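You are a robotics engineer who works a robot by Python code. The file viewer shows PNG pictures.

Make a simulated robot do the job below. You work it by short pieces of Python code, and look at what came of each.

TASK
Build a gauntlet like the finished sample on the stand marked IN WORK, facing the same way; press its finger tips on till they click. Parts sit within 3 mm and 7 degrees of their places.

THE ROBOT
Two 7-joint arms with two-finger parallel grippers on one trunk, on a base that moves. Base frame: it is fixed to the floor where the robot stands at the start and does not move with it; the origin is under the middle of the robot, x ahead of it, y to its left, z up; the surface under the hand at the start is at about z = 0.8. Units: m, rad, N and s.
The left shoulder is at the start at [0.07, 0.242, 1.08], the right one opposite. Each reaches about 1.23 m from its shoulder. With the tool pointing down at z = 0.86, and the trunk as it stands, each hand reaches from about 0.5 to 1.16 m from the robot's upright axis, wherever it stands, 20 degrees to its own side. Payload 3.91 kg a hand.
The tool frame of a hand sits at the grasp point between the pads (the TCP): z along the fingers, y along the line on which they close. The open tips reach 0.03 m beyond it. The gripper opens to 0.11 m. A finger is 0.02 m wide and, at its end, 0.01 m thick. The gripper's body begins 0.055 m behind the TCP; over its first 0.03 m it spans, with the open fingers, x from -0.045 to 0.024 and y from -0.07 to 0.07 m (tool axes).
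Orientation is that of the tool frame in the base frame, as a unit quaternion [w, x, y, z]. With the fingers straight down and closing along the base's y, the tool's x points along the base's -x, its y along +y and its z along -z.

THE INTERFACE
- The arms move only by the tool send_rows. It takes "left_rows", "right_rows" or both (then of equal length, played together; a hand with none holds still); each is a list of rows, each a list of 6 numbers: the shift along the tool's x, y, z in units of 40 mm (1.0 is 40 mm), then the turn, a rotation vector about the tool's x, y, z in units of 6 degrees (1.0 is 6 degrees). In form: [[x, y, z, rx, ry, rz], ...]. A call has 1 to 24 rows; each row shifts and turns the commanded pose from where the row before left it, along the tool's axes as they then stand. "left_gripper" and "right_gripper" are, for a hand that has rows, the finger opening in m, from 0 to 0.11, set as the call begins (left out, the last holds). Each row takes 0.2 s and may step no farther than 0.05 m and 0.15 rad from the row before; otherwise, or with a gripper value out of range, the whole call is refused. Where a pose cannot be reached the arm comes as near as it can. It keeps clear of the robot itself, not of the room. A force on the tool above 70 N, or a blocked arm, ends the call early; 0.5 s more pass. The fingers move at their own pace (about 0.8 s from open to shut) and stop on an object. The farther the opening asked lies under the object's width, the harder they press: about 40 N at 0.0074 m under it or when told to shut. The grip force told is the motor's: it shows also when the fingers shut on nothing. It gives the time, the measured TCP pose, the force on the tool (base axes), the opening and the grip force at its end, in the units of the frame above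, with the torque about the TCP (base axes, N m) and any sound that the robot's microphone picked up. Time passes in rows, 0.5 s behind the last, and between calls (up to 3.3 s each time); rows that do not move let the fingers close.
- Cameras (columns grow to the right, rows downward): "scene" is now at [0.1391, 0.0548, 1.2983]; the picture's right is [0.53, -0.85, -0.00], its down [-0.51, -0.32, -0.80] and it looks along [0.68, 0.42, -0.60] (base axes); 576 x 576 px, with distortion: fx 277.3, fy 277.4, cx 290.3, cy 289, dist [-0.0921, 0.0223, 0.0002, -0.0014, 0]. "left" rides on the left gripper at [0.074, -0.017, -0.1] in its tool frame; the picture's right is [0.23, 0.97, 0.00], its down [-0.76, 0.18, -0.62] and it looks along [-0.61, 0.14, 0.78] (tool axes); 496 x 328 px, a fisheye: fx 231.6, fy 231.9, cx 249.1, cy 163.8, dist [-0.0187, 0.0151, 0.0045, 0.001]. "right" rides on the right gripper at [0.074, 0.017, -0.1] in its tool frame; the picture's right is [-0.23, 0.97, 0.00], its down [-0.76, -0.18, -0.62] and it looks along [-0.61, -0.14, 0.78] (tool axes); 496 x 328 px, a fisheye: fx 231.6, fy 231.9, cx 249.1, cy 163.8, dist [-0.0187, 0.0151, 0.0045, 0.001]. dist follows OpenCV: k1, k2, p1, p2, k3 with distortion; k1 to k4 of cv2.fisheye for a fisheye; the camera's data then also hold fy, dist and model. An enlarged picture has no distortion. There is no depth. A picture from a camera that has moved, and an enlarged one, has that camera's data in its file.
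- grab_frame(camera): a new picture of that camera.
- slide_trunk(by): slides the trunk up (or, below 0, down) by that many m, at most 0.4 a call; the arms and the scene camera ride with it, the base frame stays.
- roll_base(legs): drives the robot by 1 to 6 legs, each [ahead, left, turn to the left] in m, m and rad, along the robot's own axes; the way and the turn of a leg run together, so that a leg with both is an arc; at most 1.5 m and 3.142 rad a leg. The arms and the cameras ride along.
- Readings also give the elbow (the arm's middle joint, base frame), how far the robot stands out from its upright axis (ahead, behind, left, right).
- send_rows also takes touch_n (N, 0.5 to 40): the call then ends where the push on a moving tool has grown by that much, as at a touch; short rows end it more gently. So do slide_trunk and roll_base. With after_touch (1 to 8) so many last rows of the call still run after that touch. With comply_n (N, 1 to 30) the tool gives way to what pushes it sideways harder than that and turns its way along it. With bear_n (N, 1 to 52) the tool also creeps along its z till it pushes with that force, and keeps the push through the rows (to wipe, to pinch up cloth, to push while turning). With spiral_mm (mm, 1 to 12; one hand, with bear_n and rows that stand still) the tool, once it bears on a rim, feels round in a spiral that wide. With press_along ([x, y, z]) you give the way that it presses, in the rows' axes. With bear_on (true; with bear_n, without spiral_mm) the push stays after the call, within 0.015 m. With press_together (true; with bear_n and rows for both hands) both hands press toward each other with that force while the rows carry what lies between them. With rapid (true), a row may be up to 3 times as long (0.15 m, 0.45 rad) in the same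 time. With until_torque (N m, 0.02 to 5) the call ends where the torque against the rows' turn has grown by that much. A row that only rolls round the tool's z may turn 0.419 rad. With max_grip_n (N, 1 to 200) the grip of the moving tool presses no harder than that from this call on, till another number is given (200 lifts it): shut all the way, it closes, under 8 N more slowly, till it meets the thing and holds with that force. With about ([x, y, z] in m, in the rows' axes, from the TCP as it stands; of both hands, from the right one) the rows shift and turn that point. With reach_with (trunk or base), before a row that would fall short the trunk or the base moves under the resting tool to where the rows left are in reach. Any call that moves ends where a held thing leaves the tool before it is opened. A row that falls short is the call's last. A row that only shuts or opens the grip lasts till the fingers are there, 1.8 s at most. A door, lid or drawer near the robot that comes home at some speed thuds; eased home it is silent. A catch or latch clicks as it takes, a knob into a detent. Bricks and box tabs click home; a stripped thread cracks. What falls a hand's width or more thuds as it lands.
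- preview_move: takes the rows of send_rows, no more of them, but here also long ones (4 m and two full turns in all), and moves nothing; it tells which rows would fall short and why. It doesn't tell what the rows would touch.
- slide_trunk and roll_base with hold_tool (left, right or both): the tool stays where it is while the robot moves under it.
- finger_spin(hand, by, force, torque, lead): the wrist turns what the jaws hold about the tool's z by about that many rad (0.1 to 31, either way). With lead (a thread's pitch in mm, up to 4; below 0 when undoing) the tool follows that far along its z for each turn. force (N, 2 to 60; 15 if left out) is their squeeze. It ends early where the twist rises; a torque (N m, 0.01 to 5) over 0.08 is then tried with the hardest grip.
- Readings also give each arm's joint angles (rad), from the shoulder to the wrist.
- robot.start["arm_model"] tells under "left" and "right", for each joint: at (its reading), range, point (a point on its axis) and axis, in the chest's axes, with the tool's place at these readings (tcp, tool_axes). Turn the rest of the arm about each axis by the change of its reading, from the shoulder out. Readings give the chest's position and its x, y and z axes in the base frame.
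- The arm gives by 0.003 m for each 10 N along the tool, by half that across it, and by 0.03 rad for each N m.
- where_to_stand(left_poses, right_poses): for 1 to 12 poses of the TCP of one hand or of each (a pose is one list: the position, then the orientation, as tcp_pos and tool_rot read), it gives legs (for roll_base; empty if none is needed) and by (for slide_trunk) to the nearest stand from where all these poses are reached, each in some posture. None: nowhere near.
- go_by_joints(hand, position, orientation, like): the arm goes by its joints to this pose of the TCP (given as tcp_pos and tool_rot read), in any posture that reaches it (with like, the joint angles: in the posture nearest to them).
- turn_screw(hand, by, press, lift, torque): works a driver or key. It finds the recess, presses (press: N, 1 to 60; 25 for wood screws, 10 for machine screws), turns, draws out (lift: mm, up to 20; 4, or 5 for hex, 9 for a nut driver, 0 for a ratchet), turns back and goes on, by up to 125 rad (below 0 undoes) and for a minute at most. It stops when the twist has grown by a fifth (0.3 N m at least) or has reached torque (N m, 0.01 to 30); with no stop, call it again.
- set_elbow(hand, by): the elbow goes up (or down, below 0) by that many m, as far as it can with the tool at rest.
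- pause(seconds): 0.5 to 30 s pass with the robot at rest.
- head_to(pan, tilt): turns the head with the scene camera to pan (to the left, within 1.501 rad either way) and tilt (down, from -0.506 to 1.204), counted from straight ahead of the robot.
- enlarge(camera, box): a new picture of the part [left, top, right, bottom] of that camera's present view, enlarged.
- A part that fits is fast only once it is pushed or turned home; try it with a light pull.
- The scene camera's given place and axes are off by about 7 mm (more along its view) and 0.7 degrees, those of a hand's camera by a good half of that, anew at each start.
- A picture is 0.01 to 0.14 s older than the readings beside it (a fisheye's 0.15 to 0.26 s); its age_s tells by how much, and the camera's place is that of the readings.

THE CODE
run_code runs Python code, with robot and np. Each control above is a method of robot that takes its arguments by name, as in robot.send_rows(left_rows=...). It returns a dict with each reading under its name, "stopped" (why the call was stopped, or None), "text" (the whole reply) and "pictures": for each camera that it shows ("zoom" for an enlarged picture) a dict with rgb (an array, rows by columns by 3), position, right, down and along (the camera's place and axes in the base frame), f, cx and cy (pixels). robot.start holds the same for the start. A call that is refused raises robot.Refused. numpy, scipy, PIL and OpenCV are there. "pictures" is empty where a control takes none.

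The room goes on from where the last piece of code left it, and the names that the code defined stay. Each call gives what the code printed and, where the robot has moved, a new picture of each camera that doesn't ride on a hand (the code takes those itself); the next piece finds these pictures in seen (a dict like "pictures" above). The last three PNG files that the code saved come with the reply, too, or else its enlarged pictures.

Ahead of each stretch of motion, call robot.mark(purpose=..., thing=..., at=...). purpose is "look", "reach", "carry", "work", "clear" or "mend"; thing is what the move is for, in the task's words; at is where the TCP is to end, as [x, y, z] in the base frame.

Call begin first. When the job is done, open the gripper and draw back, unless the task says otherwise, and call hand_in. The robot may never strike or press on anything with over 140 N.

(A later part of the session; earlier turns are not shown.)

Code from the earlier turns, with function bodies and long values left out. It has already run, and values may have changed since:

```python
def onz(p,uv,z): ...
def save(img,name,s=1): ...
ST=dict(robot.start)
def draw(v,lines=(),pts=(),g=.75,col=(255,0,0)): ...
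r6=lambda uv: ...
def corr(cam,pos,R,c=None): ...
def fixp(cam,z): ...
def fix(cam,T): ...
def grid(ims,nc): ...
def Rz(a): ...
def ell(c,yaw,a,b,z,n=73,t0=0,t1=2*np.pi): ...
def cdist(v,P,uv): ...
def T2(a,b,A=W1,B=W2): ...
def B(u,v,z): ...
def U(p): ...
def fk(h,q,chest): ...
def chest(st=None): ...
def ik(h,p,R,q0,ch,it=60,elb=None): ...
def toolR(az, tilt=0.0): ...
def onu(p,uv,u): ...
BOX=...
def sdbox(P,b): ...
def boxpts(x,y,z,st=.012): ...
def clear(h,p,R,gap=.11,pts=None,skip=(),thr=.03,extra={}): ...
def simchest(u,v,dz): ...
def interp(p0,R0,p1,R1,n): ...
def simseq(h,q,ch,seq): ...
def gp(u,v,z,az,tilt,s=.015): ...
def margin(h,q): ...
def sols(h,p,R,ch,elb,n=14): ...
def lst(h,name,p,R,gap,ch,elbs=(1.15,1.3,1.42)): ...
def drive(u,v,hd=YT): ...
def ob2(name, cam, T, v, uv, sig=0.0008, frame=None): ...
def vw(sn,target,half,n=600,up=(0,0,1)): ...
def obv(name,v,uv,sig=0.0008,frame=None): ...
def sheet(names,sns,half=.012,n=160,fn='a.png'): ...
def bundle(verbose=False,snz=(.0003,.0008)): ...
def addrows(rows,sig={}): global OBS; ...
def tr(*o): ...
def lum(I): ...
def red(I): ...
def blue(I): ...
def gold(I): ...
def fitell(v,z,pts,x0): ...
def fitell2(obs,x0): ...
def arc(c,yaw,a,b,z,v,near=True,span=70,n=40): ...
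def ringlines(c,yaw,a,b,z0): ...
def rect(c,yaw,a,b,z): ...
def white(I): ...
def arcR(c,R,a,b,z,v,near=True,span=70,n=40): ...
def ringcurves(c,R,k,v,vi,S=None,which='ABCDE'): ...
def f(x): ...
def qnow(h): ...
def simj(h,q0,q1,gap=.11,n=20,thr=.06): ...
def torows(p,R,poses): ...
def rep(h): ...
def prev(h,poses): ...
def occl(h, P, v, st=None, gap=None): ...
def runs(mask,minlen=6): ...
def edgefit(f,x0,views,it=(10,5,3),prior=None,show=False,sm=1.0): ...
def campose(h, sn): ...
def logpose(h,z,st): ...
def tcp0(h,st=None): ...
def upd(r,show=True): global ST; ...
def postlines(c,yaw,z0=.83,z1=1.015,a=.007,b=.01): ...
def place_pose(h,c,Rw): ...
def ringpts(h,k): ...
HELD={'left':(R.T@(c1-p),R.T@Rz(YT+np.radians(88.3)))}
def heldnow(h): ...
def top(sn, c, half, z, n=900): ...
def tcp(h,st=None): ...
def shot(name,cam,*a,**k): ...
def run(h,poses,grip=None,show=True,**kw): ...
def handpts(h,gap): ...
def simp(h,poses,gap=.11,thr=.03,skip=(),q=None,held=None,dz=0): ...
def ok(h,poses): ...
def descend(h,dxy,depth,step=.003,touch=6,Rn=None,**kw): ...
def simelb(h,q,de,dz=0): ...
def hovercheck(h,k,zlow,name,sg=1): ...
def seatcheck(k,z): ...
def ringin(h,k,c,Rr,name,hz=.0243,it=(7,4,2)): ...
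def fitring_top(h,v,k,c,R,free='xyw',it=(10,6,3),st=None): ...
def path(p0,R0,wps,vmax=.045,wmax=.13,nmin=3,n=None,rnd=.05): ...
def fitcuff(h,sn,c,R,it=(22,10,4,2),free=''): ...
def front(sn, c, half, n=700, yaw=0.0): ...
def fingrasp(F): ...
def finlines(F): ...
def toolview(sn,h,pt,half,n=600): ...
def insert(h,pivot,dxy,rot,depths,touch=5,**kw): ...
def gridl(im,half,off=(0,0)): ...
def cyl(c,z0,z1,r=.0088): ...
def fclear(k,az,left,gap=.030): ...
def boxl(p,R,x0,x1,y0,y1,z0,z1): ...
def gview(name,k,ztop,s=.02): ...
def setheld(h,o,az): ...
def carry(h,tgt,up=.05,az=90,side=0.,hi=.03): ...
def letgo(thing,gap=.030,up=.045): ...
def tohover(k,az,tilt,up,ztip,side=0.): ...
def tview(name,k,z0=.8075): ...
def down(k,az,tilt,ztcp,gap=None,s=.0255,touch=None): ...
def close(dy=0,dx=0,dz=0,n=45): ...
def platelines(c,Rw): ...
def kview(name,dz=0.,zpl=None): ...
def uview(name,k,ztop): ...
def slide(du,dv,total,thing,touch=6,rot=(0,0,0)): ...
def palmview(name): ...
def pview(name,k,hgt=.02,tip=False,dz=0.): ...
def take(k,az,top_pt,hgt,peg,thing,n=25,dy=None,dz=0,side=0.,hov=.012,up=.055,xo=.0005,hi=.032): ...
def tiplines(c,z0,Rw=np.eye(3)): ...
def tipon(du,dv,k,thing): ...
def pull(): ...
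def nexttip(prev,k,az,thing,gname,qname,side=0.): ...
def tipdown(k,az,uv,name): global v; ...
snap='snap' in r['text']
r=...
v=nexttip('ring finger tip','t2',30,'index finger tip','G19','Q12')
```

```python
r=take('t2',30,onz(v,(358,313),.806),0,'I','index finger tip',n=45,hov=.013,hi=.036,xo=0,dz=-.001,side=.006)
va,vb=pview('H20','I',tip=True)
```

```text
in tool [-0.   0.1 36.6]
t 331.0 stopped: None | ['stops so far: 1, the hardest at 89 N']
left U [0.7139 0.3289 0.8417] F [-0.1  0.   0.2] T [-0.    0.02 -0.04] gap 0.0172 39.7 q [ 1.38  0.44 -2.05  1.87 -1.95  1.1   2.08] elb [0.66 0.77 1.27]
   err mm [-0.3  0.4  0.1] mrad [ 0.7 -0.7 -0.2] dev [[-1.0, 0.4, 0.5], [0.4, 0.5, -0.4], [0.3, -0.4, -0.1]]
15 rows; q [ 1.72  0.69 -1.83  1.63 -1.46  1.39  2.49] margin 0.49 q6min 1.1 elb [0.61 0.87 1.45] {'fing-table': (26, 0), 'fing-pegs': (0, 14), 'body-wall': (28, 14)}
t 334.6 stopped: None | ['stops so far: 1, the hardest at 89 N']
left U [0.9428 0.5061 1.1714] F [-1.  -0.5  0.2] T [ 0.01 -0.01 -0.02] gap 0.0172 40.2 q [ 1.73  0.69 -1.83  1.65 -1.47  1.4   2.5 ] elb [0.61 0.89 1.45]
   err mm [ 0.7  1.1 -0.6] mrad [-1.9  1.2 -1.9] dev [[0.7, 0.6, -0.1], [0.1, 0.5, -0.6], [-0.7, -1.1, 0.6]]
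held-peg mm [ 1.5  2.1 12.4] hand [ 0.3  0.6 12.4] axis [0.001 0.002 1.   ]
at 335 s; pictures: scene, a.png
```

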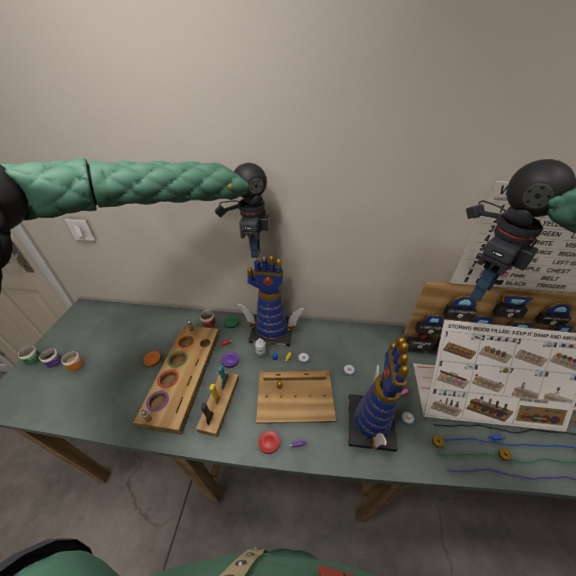

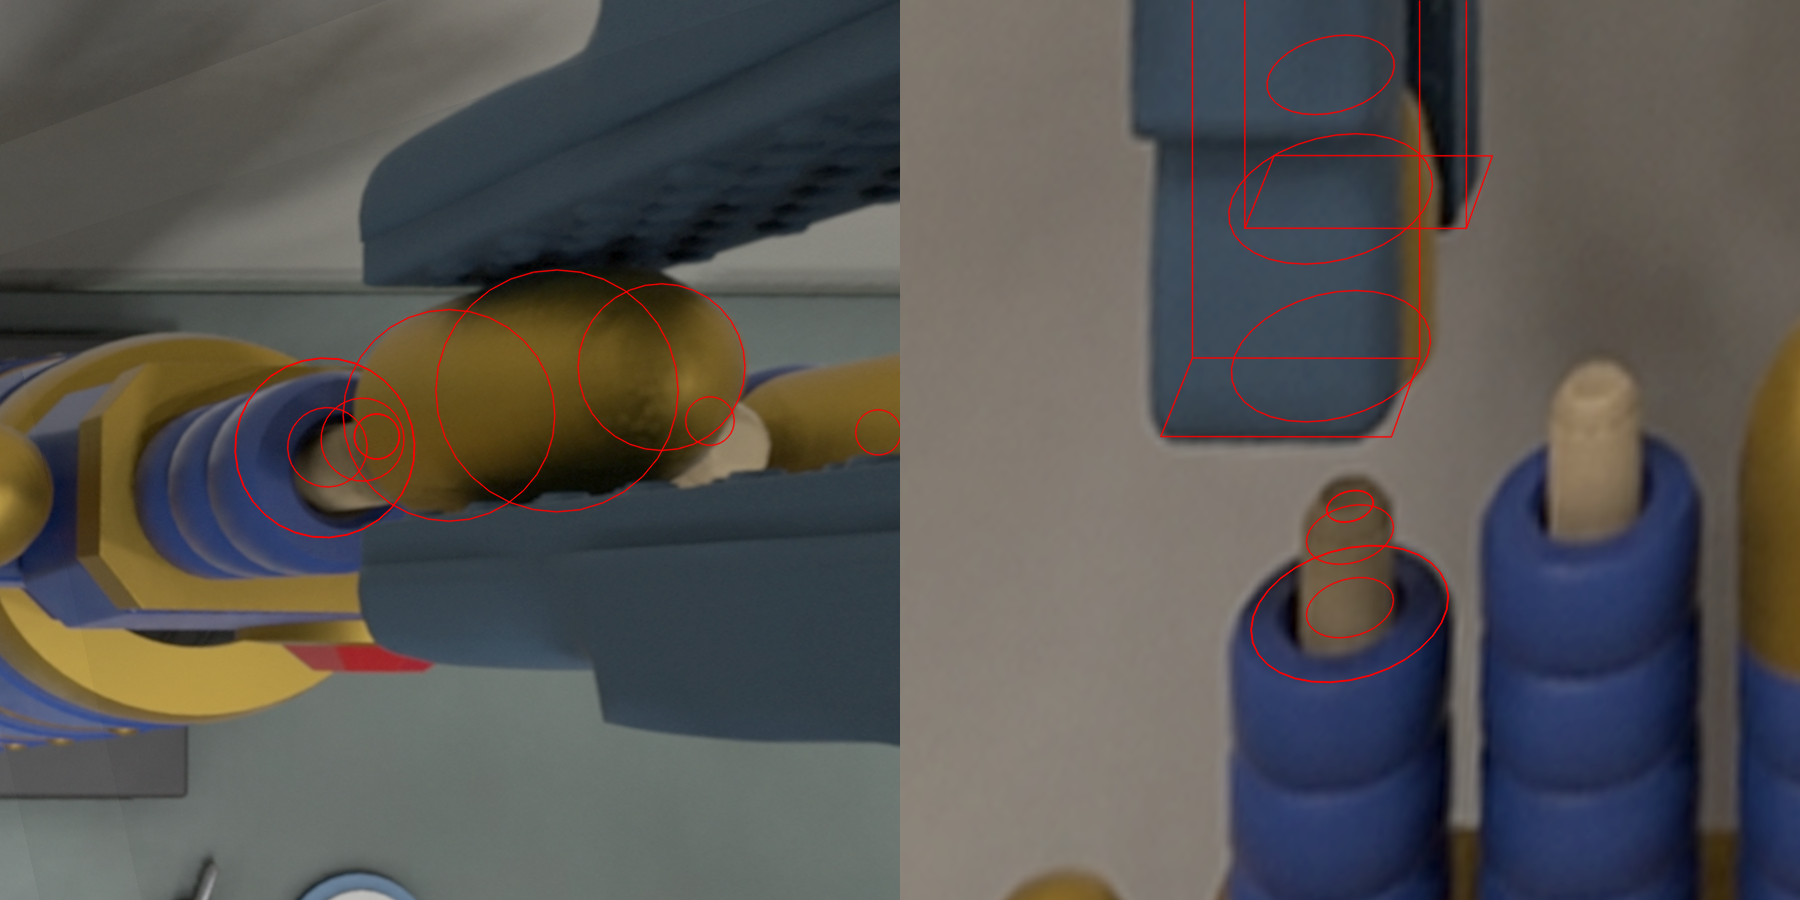

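```python
r=tipon(-.0023,-.0013,'I','index finger tip')
snap='snap' in r['text']; print('snap',snap)
if snap: r=pull()
va,vb=pview('H21','I',tip=True)
```

```text
t 335.8 stopped: None | ['stops so far: 1, the hardest at 89 N']
left U [0.9408 0.5045 1.1549] F [1.  0.9 3.4] T [ 0.02 -0.02 -0.02] gap 0.0172 40.1 q [ 1.71  0.69 -1.83  1.65 -1.48  1.38  2.51] elb [0.61 0.88 1.44]
   err mm [ 0.3 -0.4  0.9] mrad [-0.6  0.  -0.6] dev [[0.7, 0.4, 0.9], [-0.2, -1.1, 0.9], [-0.3, 0.4, -0.9]]
held [0.9408 0.5044 1.1193]
left to go 5.4
t 337.3 stopped: None | ['heard: snap', 'stops so far: 1, the hardest at 89 N']
left U [0.9413 0.505  1.1493] F [ 1.7  2.9 14.9] T [ 0.05 -0.06  0.01] gap 0.0172 40.2 q [ 1.7   0.69 -1.83  1.65 -1.49  1.37  2.51] elb [0.61 0.88 1.44]
   err mm [0.5 0.5 7.3] mrad [-0.8 -4.1  2. ] dev [[-0.0, -0.2, 0.7], [0.0, 0.2, -0.7]]
to home -0.2
snap True
t 338.3 stopped: None | ['stops so far: 1, the hardest at 89 N']
left U [0.9413 0.5048 1.1494] F [-0.2  0.8  1.6] T [ 0.07 -0.01  0.02] gap 0.0172 40.3 q [ 1.7   0.69 -1.83  1.66 -1.49  1.38  2.51] elb [0.61 0.88 1.43]
   err mm [-0.  -0.1 -7.3] mrad [-0.3  3.4 -1.4] dev [[-0.1, -0.1, 0.6], [0.1, 0.1, -0.6]]
pull [0.43, 1.67, 0.96]
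held-peg mm [-0.   0.7 -9.6] hand [-1.2 -0.8 -9.6] axis [0.001 0.004 1.   ]
at 338 s; pictures: scene, a.png
```

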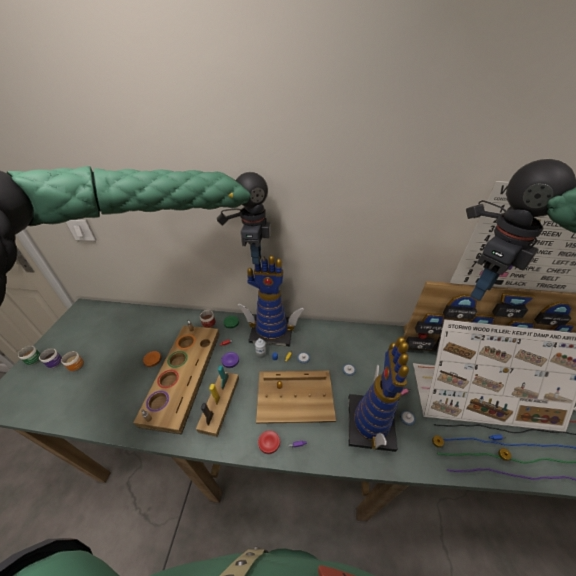

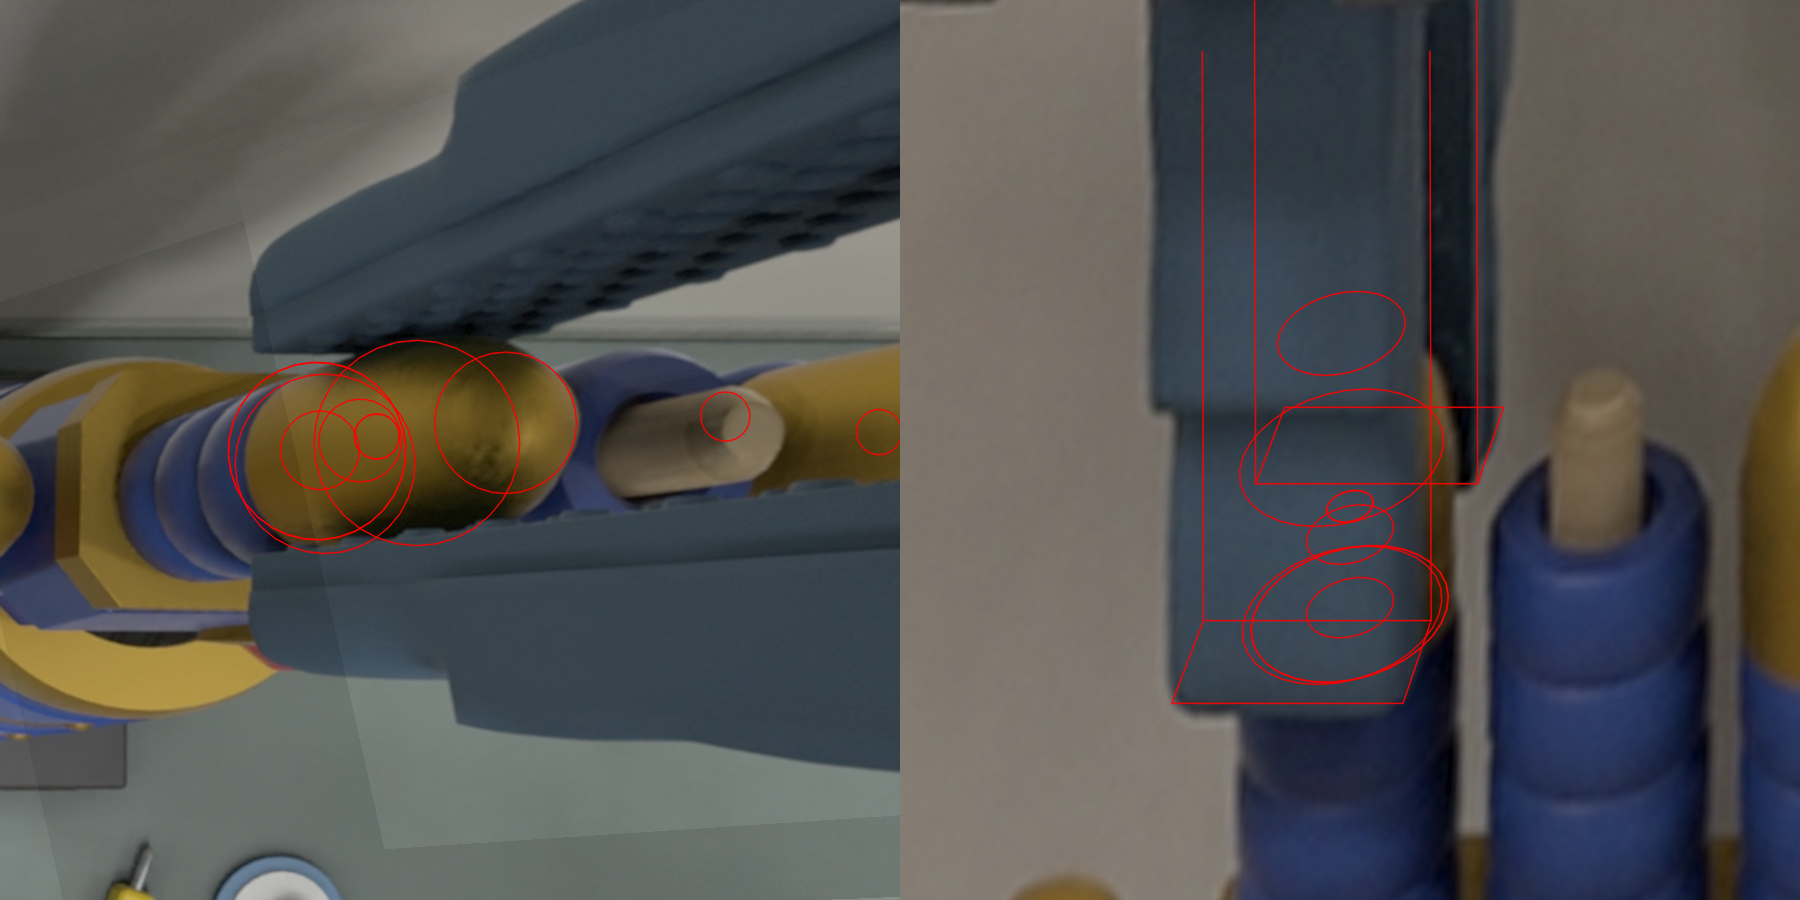

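```python
p,R=tcp('left'); r=run('left',[(p+[0,0,.002],R)]*3); print(r.get('left_mean force'))
if r['left_ft_force'][2]<-.5 or r['left_mean force'][2]<-.5:
    v=nexttip('index finger tip','t1',10,'middle finger tip','G21','Q13',side=.004)
else: va,vb=pview('H22','I',tip=True)
```

```text
t 339.0 stopped: None | ['stops so far: 1, the hardest at 89 N']
left U [0.9416 0.5046 1.1507] F [ 1.6  0.6 -1. ] T [ 0.04 -0.    0.01] gap 0.0172 39.7 q [ 1.7   0.69 -1.83  1.66 -1.49  1.38  2.51] elb [0.61 0.88 1.44]
   err mm [ 0.3 -0.2 -0.7] mrad [ 0.3  1.4 -0.2] dev [[0.0, 0.8, -0.7], [0.7, -1.2, -0.6], [-0.3, 0.2, 0.7]]
[-0.16, 0.07, -1.33]
t 339.8 stopped: None | ['stops so far: 1, the hardest at 89 N']
left U [0.9413 0.5045 1.1517] F [-0.6 -1.5  0.5] T [ 0.03  0.02 -0.01] gap 0.0303 0.1 q [ 1.7   0.69 -1.83  1.65 -1.48  1.38  2.51] elb [0.61 0.88 1.44]
   err mm [-0.3 -0.1  1. ] mrad [ 0.4  0.3 -0.1] dev [[-0.2, 0.0, 0.8], [-0.4, -0.3, 1.2], [0.3, 0.1, -1.0]]
16 rows; q [ 1.42  0.62 -2.04  1.97 -1.93  1.12  1.63] margin 0.46 q6min 1.12 elb [0.63 0.85 1.3 ] {'fing-pegs': (4, 0), 'body-wall': (28, 0)}
t 343.4 stopped: None | ['stops so far: 1, the hardest at 89 N']
left U [0.7121 0.4116 0.8818] F [ 0.4 -0.4  0. ] T [0.   0.03 0.02] gap 0.0303 0.0 q [ 1.43  0.62 -2.04  1.98 -1.94  1.12  1.66] elb [0.62 0.85 1.31]
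   err mm [-0.1  0.3 -0.2] mrad [ 1.8 -0.9  3.7] dev [[-0.8, 0.4, -0.1], [0.7, -0.1, -0.2], [0.1, -0.3, 0.2]]
[383.986  313.3864]
at 343 s; pictures: scene, a.png
```

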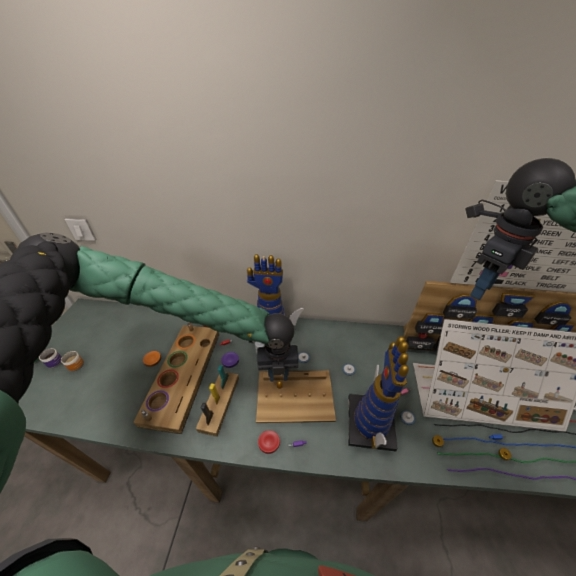

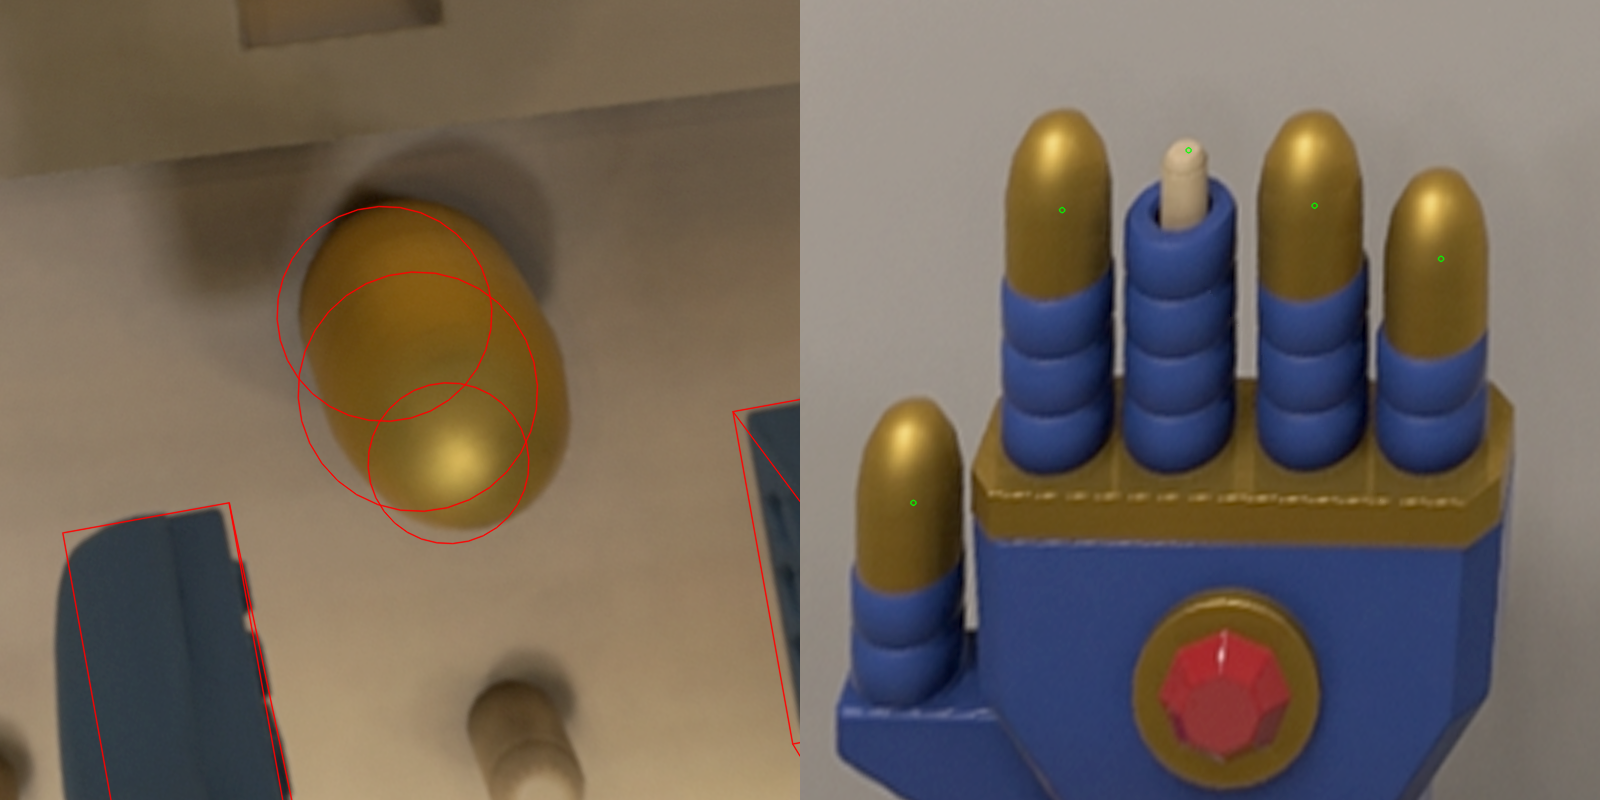

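```python
tipdown('t1',10,(408,307),'G22')
```

```text
t 344.9 stopped: None | ['stops so far: 1, the hardest at 89 N']
left U [0.7126 0.4094 0.8425] F [1.4 0.6 0.5] T [-0.03 -0.01 -0.01] gap 0.0303 0.1 q [ 1.39  0.59 -2.06  1.93 -1.97  1.09  1.66] elb [0.63 0.84 1.28]
   err mm [-0.1  0.1 -0. ] mrad [ 2.  -0.4 -2.9] dev [[-0.4, 1.1, -0.1], [0.1, -1.0, 0.1], [0.1, -0.1, 0.0]]
in tool [ 0.1  0.2 35.5] [384.5573 313.2854]
at 345 s; pictures: scene, a.png
```

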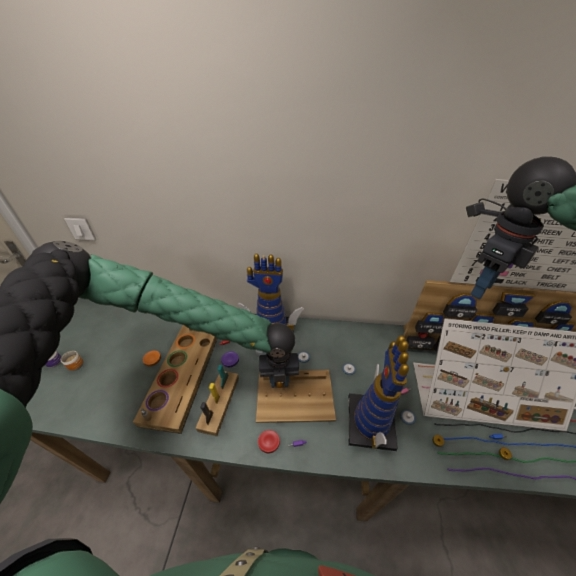

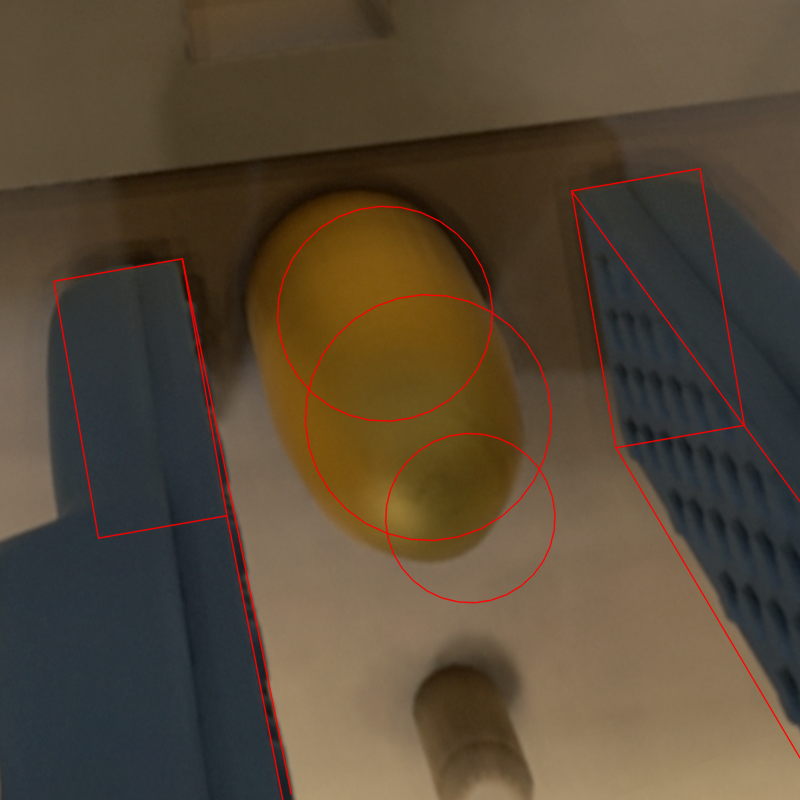

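```python
r=take('t1',10,onz(v,(356,299),.806),0,'M','middle finger tip',n=45,hov=.015,hi=.034,xo=.0005,dz=-.001)
va,vb=pview('H23','M',tip=True)
```

```text
in tool [ 1.1 -1.8 36.5]
t 346.0 stopped: None | ['stops so far: 1, the hardest at 89 N']
left U [0.7127 0.4109 0.8416] F [-0.7  0.5  0.9] T [-0.01  0.03  0.  ] gap 0.0168 40.3 q [ 1.39  0.59 -2.06  1.93 -1.97  1.09  1.65] elb [0.63 0.84 1.28]
   err mm [-0.1 -0.3  0.1] mrad [-1.3  0.3  0.1] dev [[-0.7, -0.3, 0.6], [0.4, -0.4, -0.4], [0.1, 0.3, -0.1]]
15 rows; q [ 1.72  0.66 -1.81  1.62 -1.46  1.42  2.51] margin 0.47 q6min 1.09 elb [0.62 0.86 1.45] {'fing-table': (26, 0), 'fing-pegs': (12, 14), 'body-wall': (28, 14)}
t 349.5 stopped: None | ['stops so far: 1, the hardest at 89 N']
left U [0.9413 0.4834 1.1833] F [-0.   1.1  0. ] T [-0.01  0.03 -0.03] gap 0.0168 40.1 q [ 1.73  0.66 -1.8   1.66 -1.46  1.42  2.54] elb [0.62 0.87 1.45]
   err mm [-1.   0.9 -0.9] mrad [-2.6  0.4  2.2] dev [[-1.0, 1.3, -0.7], [0.1, -0.4, -0.2], [1.0, -0.9, 0.9]]
held-peg mm [-0.1  1.9 14.1] hand [-1.3  0.4 14.1] axis [0.    0.003 1.   ]
at 349 s; pictures: scene, a.png
```

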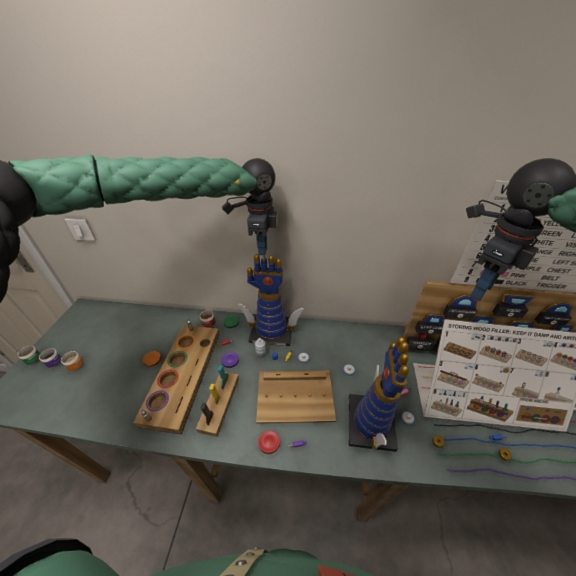

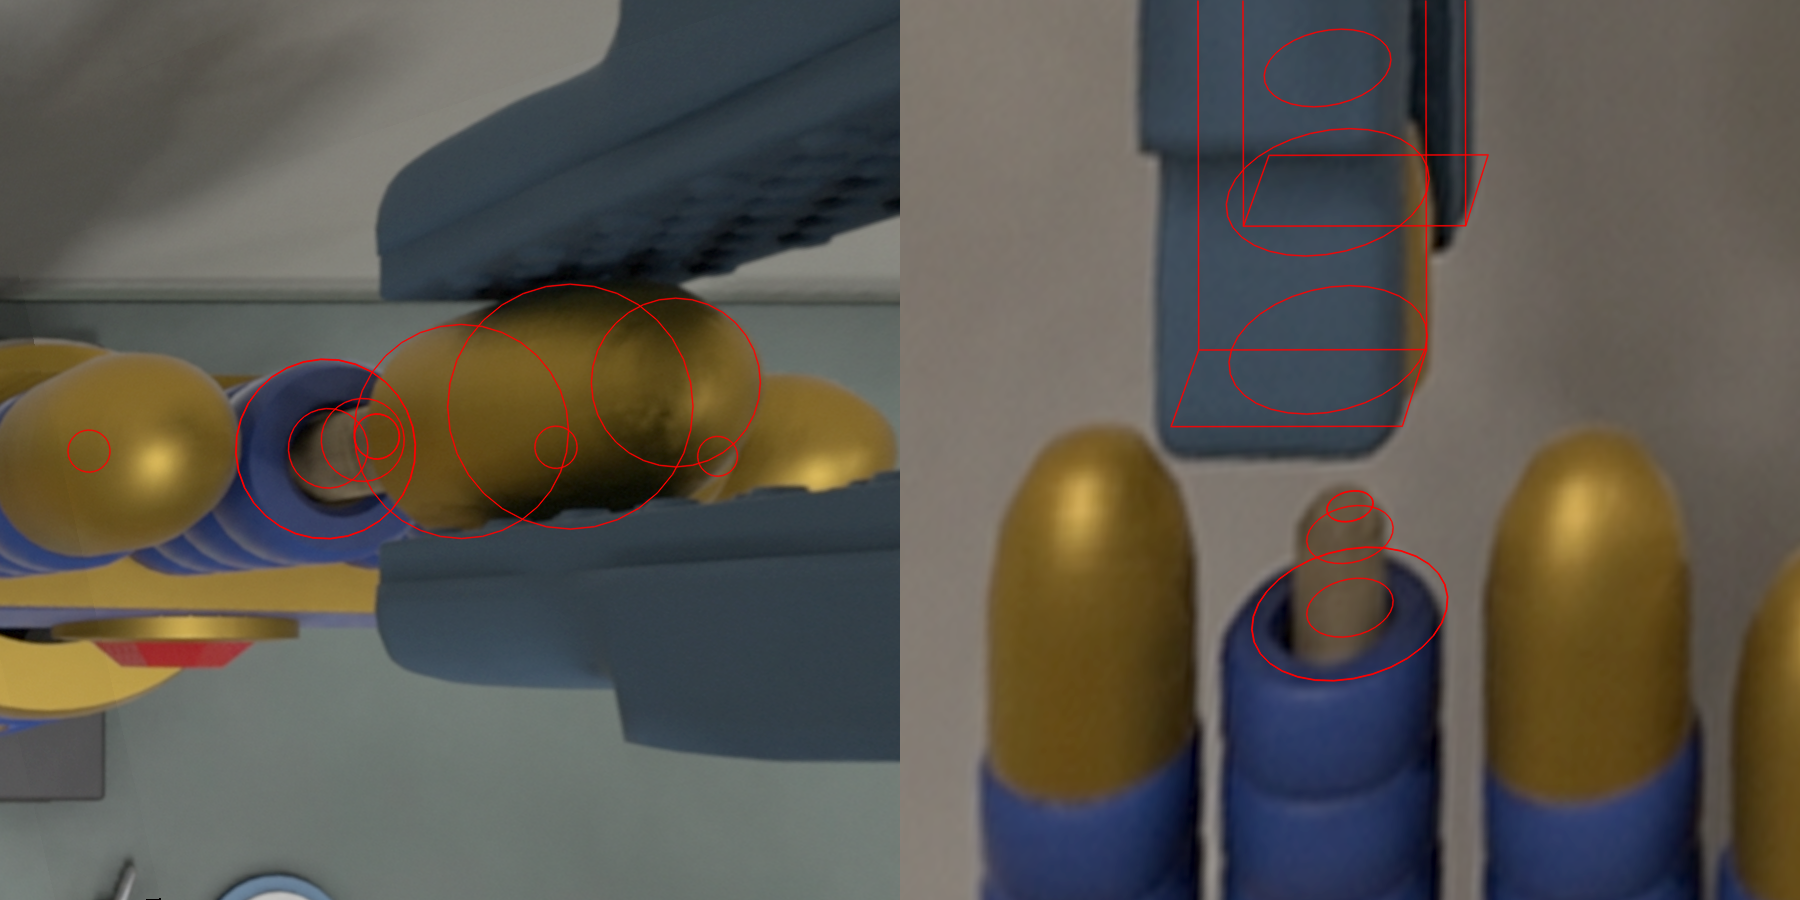

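```python
def pull():
    p,R=tcp('left'); z=ST['left_ft_force'][2]*.00045+.0022
    r=run('left',[(p+[0,0,z*t],R) for t in(.5,.85,1,1,1)]); print('pull',r.get('left_mean force')); return r
r=tipon(.0002,-.0008,'M','middle finger tip')
snap='snap' in r['text']; print('snap',snap)
if snap: r=pull()
va,vb=pview('H24','M',tip=True)
```

```text
t 350.8 stopped: None | ['stops so far: 1, the hardest at 89 N']
left U [0.9421 0.4826 1.1645] F [-0.1  1.7  3.8] T [0.02 0.03 0.  ] gap 0.0168 40.3 q [ 1.71  0.66 -1.81  1.65 -1.48  1.4   2.54] elb [0.62 0.87 1.44]
   err mm [ 0.6 -0.1  0.2] mrad [ 0.8 -0.3 -0.1] dev [[0.7, 0.2, -0.0], [0.5, -0.4, 0.5], [-0.6, 0.1, -0.2]]
held [0.9421 0.483  1.129 ]
left to go 4.7
t 352.3 stopped: None | ['heard: snap', 'stops so far: 1, the hardest at 89 N']
left U [0.9428 0.4827 1.1586] F [-0.6  2.  14.8] T [ 0.09 -0.01 -0.01] gap 0.0168 40.1 q [ 1.7   0.66 -1.81  1.64 -1.48  1.4   2.53] elb [0.62 0.87 1.44]
   err mm [0.7 0.1 6.4] mrad [-0.1 -3.3 -1.7] dev [[-0.5, -0.1, 0.1], [0.5, 0.1, -0.1]]
to home -1.1
snap True
t 353.3 stopped: None | ['stops so far: 1, the hardest at 89 N']
left U [0.942  0.4815 1.1609] F [-0.6  1.1 -1.4] T [ 0.04 -0.03  0.  ] gap 0.0168 39.1 q [ 1.7   0.66 -1.81  1.65 -1.48  1.4   2.54] elb [0.62 0.87 1.44]
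   err mm [-0.8 -1.2 -6.6] mrad [-0.8  5.3  0.1] dev [[-0.2, -0.3, 0.7], [0.2, 0.3, -0.7]]
pull [-0.75, 0.18, -0.89]
held-peg mm [ 0.5 -0.  -8.4] hand [-0.7 -1.5 -8.4] axis [0.002 0.003 1.   ]
at 353 s; pictures: scene, a.png
```

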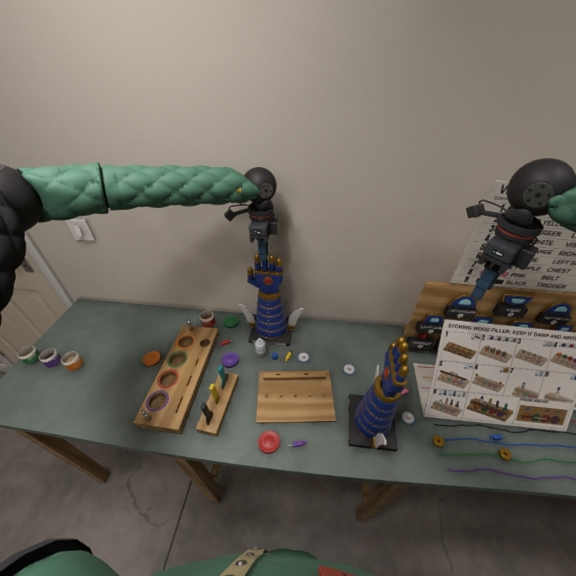

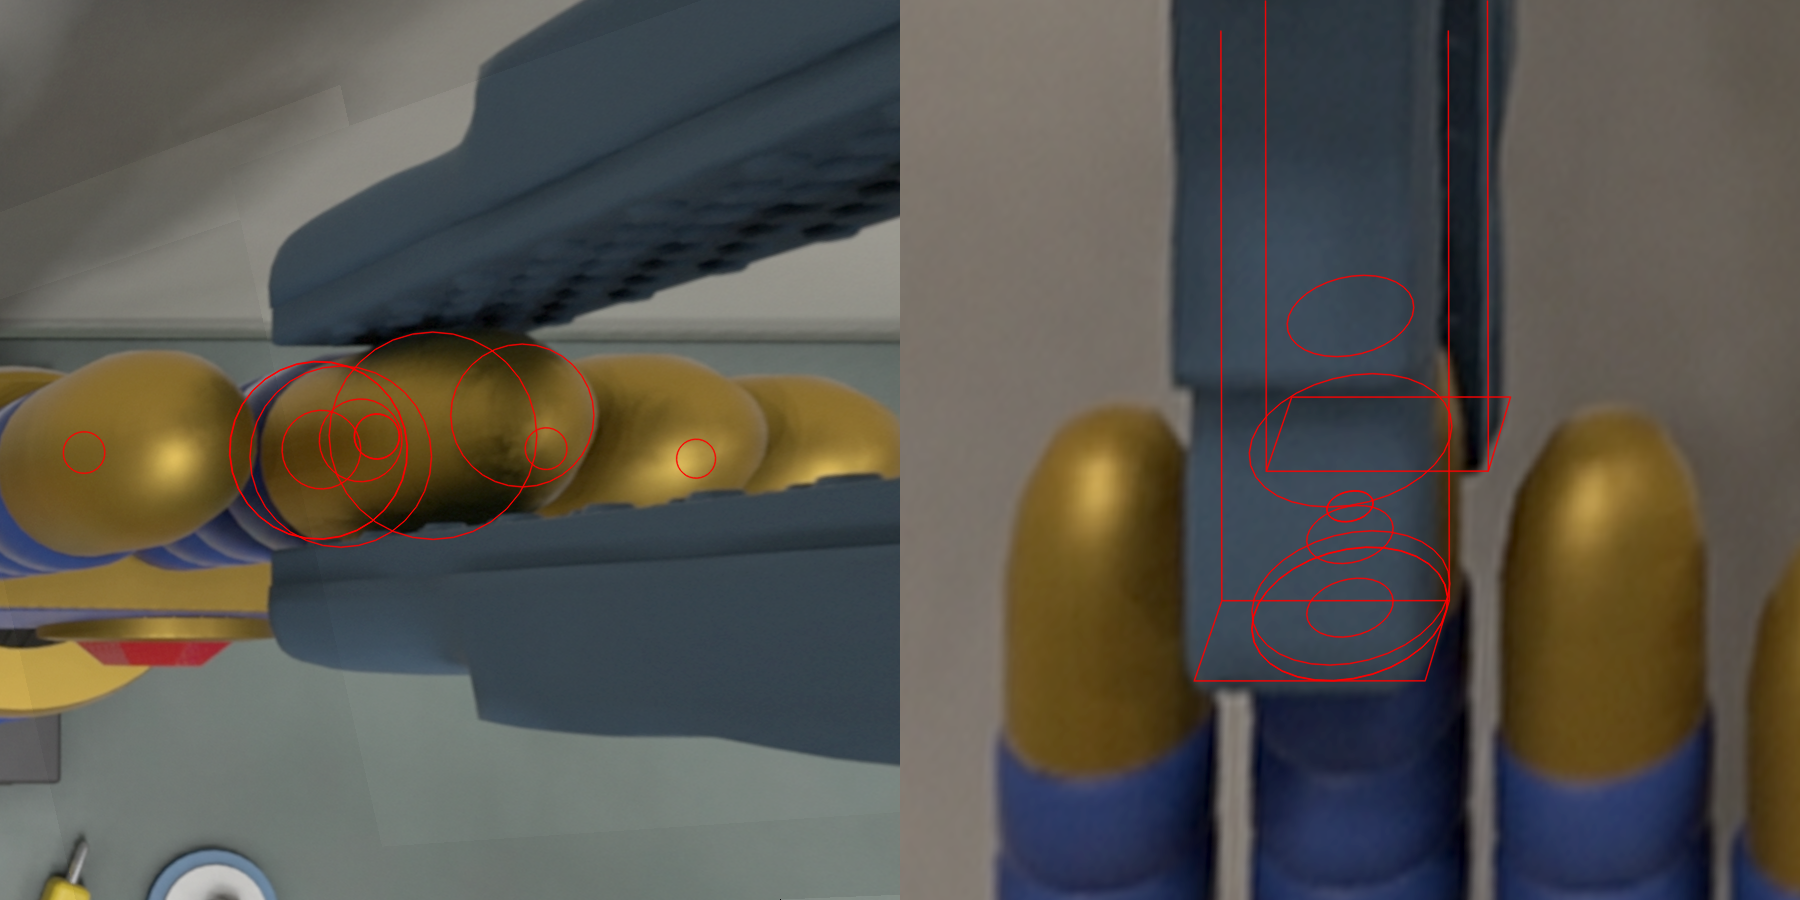

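```python
g=B(.85,.66,1.23)
p,R=tcp('left'); robot.mark(purpose='clear',thing='middle finger tip',at=list(map(float,g)))
r=run('left',[(p,R)],grip=.034); HELD['left']=None
BOX['pegs']=(.932,.952,.428,.514,1.076,1.152)
p,R=tcp('left'); P=path(p,R,[(p+[0,0,.08],R),(g,toolR(92))],rnd=.025)
simp('left',P,gap=.034); assert ok('left',P)
r=run('left',P)
shot('F1','scene',[B(.9425,v_,z_) for v_ in(.41,.47,.53) for z_ in(.82,.9,.98,1.06,1.13)])
shot('F2','scene',[B(.627+d,.131,z_) for d in(-.07,0,.07) for z_ in(.82,.9,.98,1.06,1.13)])
a=draw(front('F1',B(.9425,.4708,.96),.21,1500))[:,330:1170]
b=draw(vw('F2',B(.627,.131,.96),.17,1500))[:,250:1250]
save(np.hstack([a,b]),'a.png')
```

```text
t 354.1 stopped: None | ['stops so far: 1, the hardest at 89 N']
left U [0.942  0.4814 1.1608] F [-0.3  0.6 -0.3] T [ 0.03  0.01 -0.01] gap 0.0343 0.0 q [ 1.72  0.65 -1.83  1.65 -1.47  1.39  2.53] elb [0.62 0.87 1.44]
   err mm [ 0.  -0.2 -0. ] mrad [ 0.8 -0.1 -0. ] dev [[-0.2, -0.4, 0.7], [0.3, 0.1, -0.7], [-0.0, 0.2, 0.0]]
9 rows; q [ 1.82  1.02 -1.83  1.86 -1.45  1.49  2.43] margin 0.49 q6min 1.4 elb [0.48 1.   1.46] {'fing-pegs': (7, 0), 'body-wall': (28, 0)}
t 356.5 stopped: None | ['stops so far: 1, the hardest at 89 N']
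left U [0.8508 0.6605 1.23  ] F [ 0.2  0.3 -0.6] T [ 0.01 -0.   -0.02] gap 0.0343 0.1 q [ 1.82  1.02 -1.81  1.88 -1.46  1.5   2.45] elb [0.48 1.01 1.46]
   err mm [ 0.8  0.5 -0. ] mrad [-1.5 -0.3  0.8] dev [[0.4, 0.4, 0.6], [0.4, 0.1, -0.6], [-0.8, -0.5, 0.0]]
at 357 s; pictures: scene, a.png
```

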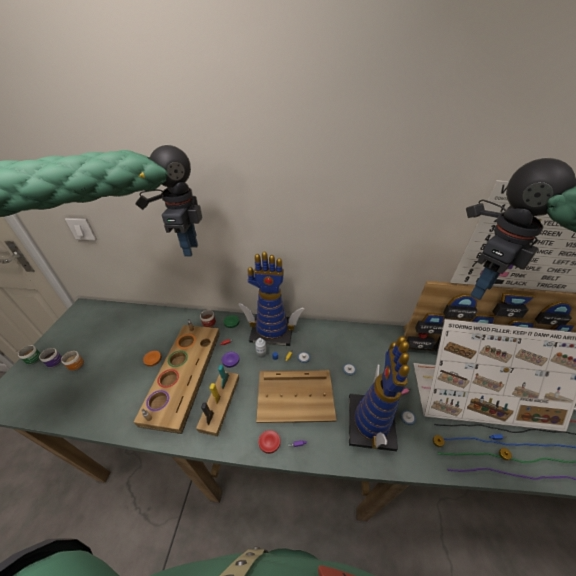

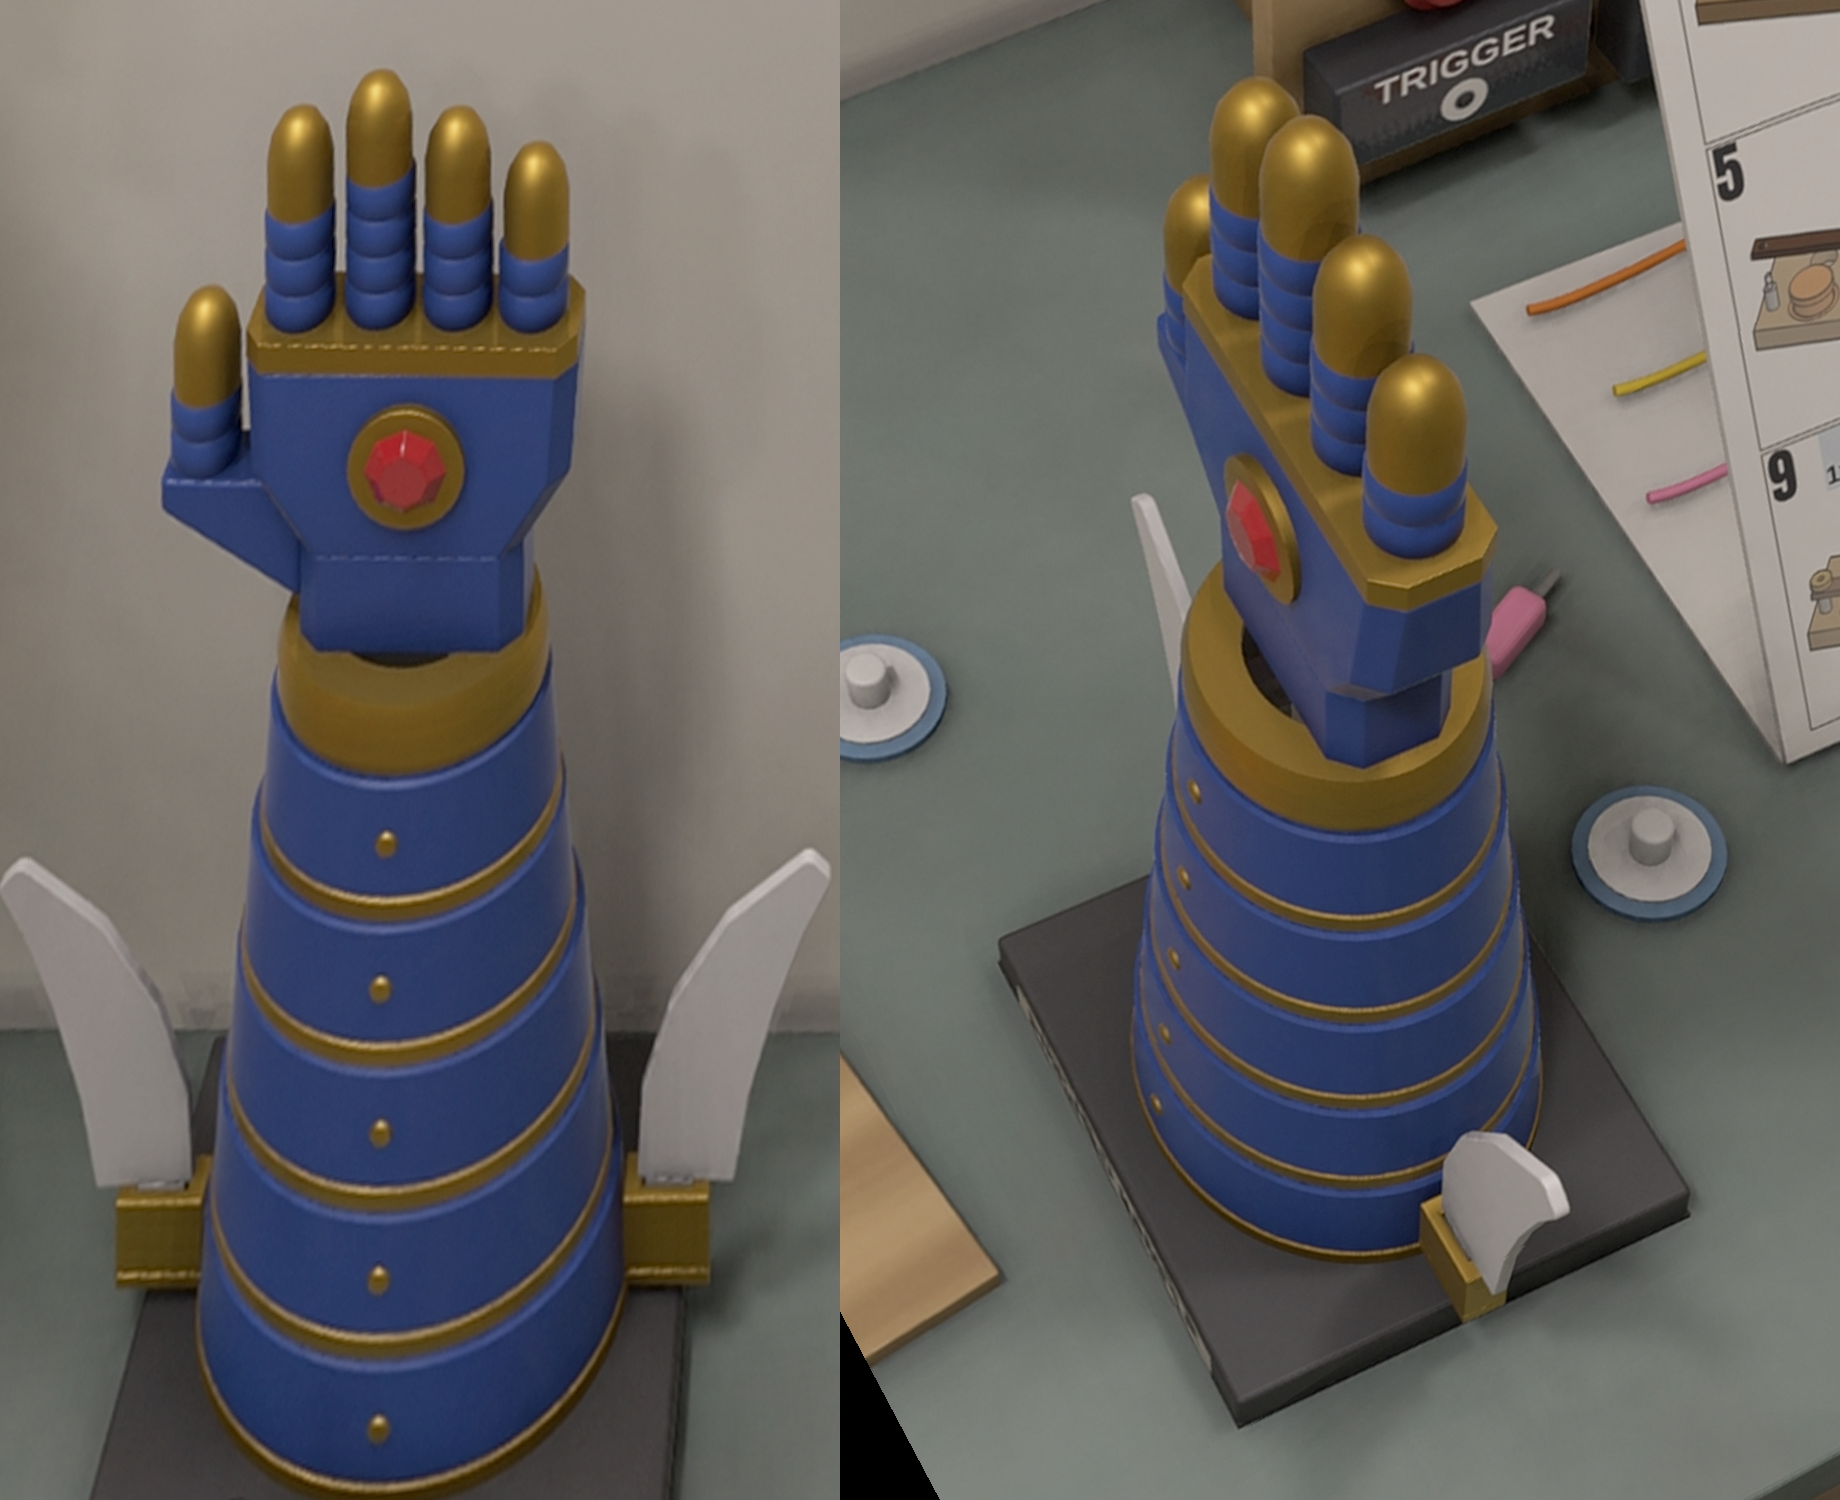

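```python
shot('F3','left',[B(.9425+d,v_,z_) for d in(-.03,.02) for v_ in(.43,.52) for z_ in(.83,.92,1.0,1.08,1.14)])
vl=vw('F3',B(.9425,.4708,.98),.16,1500); save(draw(vl),'a.png')
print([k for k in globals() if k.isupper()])
print(U(np.array(vl['position'])), U(np.array(front('F1',B(.9425,.4708,.96),.21,100)['position'])))
```

```text
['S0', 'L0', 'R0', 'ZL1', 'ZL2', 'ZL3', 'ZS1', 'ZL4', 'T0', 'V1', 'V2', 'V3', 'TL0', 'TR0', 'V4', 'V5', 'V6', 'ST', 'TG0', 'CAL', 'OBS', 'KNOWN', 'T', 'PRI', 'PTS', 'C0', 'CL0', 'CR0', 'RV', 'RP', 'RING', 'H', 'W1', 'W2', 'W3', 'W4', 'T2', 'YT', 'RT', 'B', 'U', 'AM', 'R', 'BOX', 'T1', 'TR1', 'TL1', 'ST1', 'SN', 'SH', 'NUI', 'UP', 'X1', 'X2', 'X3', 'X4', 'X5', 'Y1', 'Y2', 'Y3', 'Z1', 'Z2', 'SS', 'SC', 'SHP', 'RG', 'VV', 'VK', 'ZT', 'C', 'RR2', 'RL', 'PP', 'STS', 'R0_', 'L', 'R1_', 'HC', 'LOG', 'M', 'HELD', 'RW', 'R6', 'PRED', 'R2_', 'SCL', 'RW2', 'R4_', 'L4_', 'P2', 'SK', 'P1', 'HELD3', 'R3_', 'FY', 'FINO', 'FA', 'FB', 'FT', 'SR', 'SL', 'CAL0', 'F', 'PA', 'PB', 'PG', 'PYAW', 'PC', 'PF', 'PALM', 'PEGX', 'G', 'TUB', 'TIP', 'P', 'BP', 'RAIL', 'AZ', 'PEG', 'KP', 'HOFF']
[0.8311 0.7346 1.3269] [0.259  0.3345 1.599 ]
at 357 s; pictures: a.png
```

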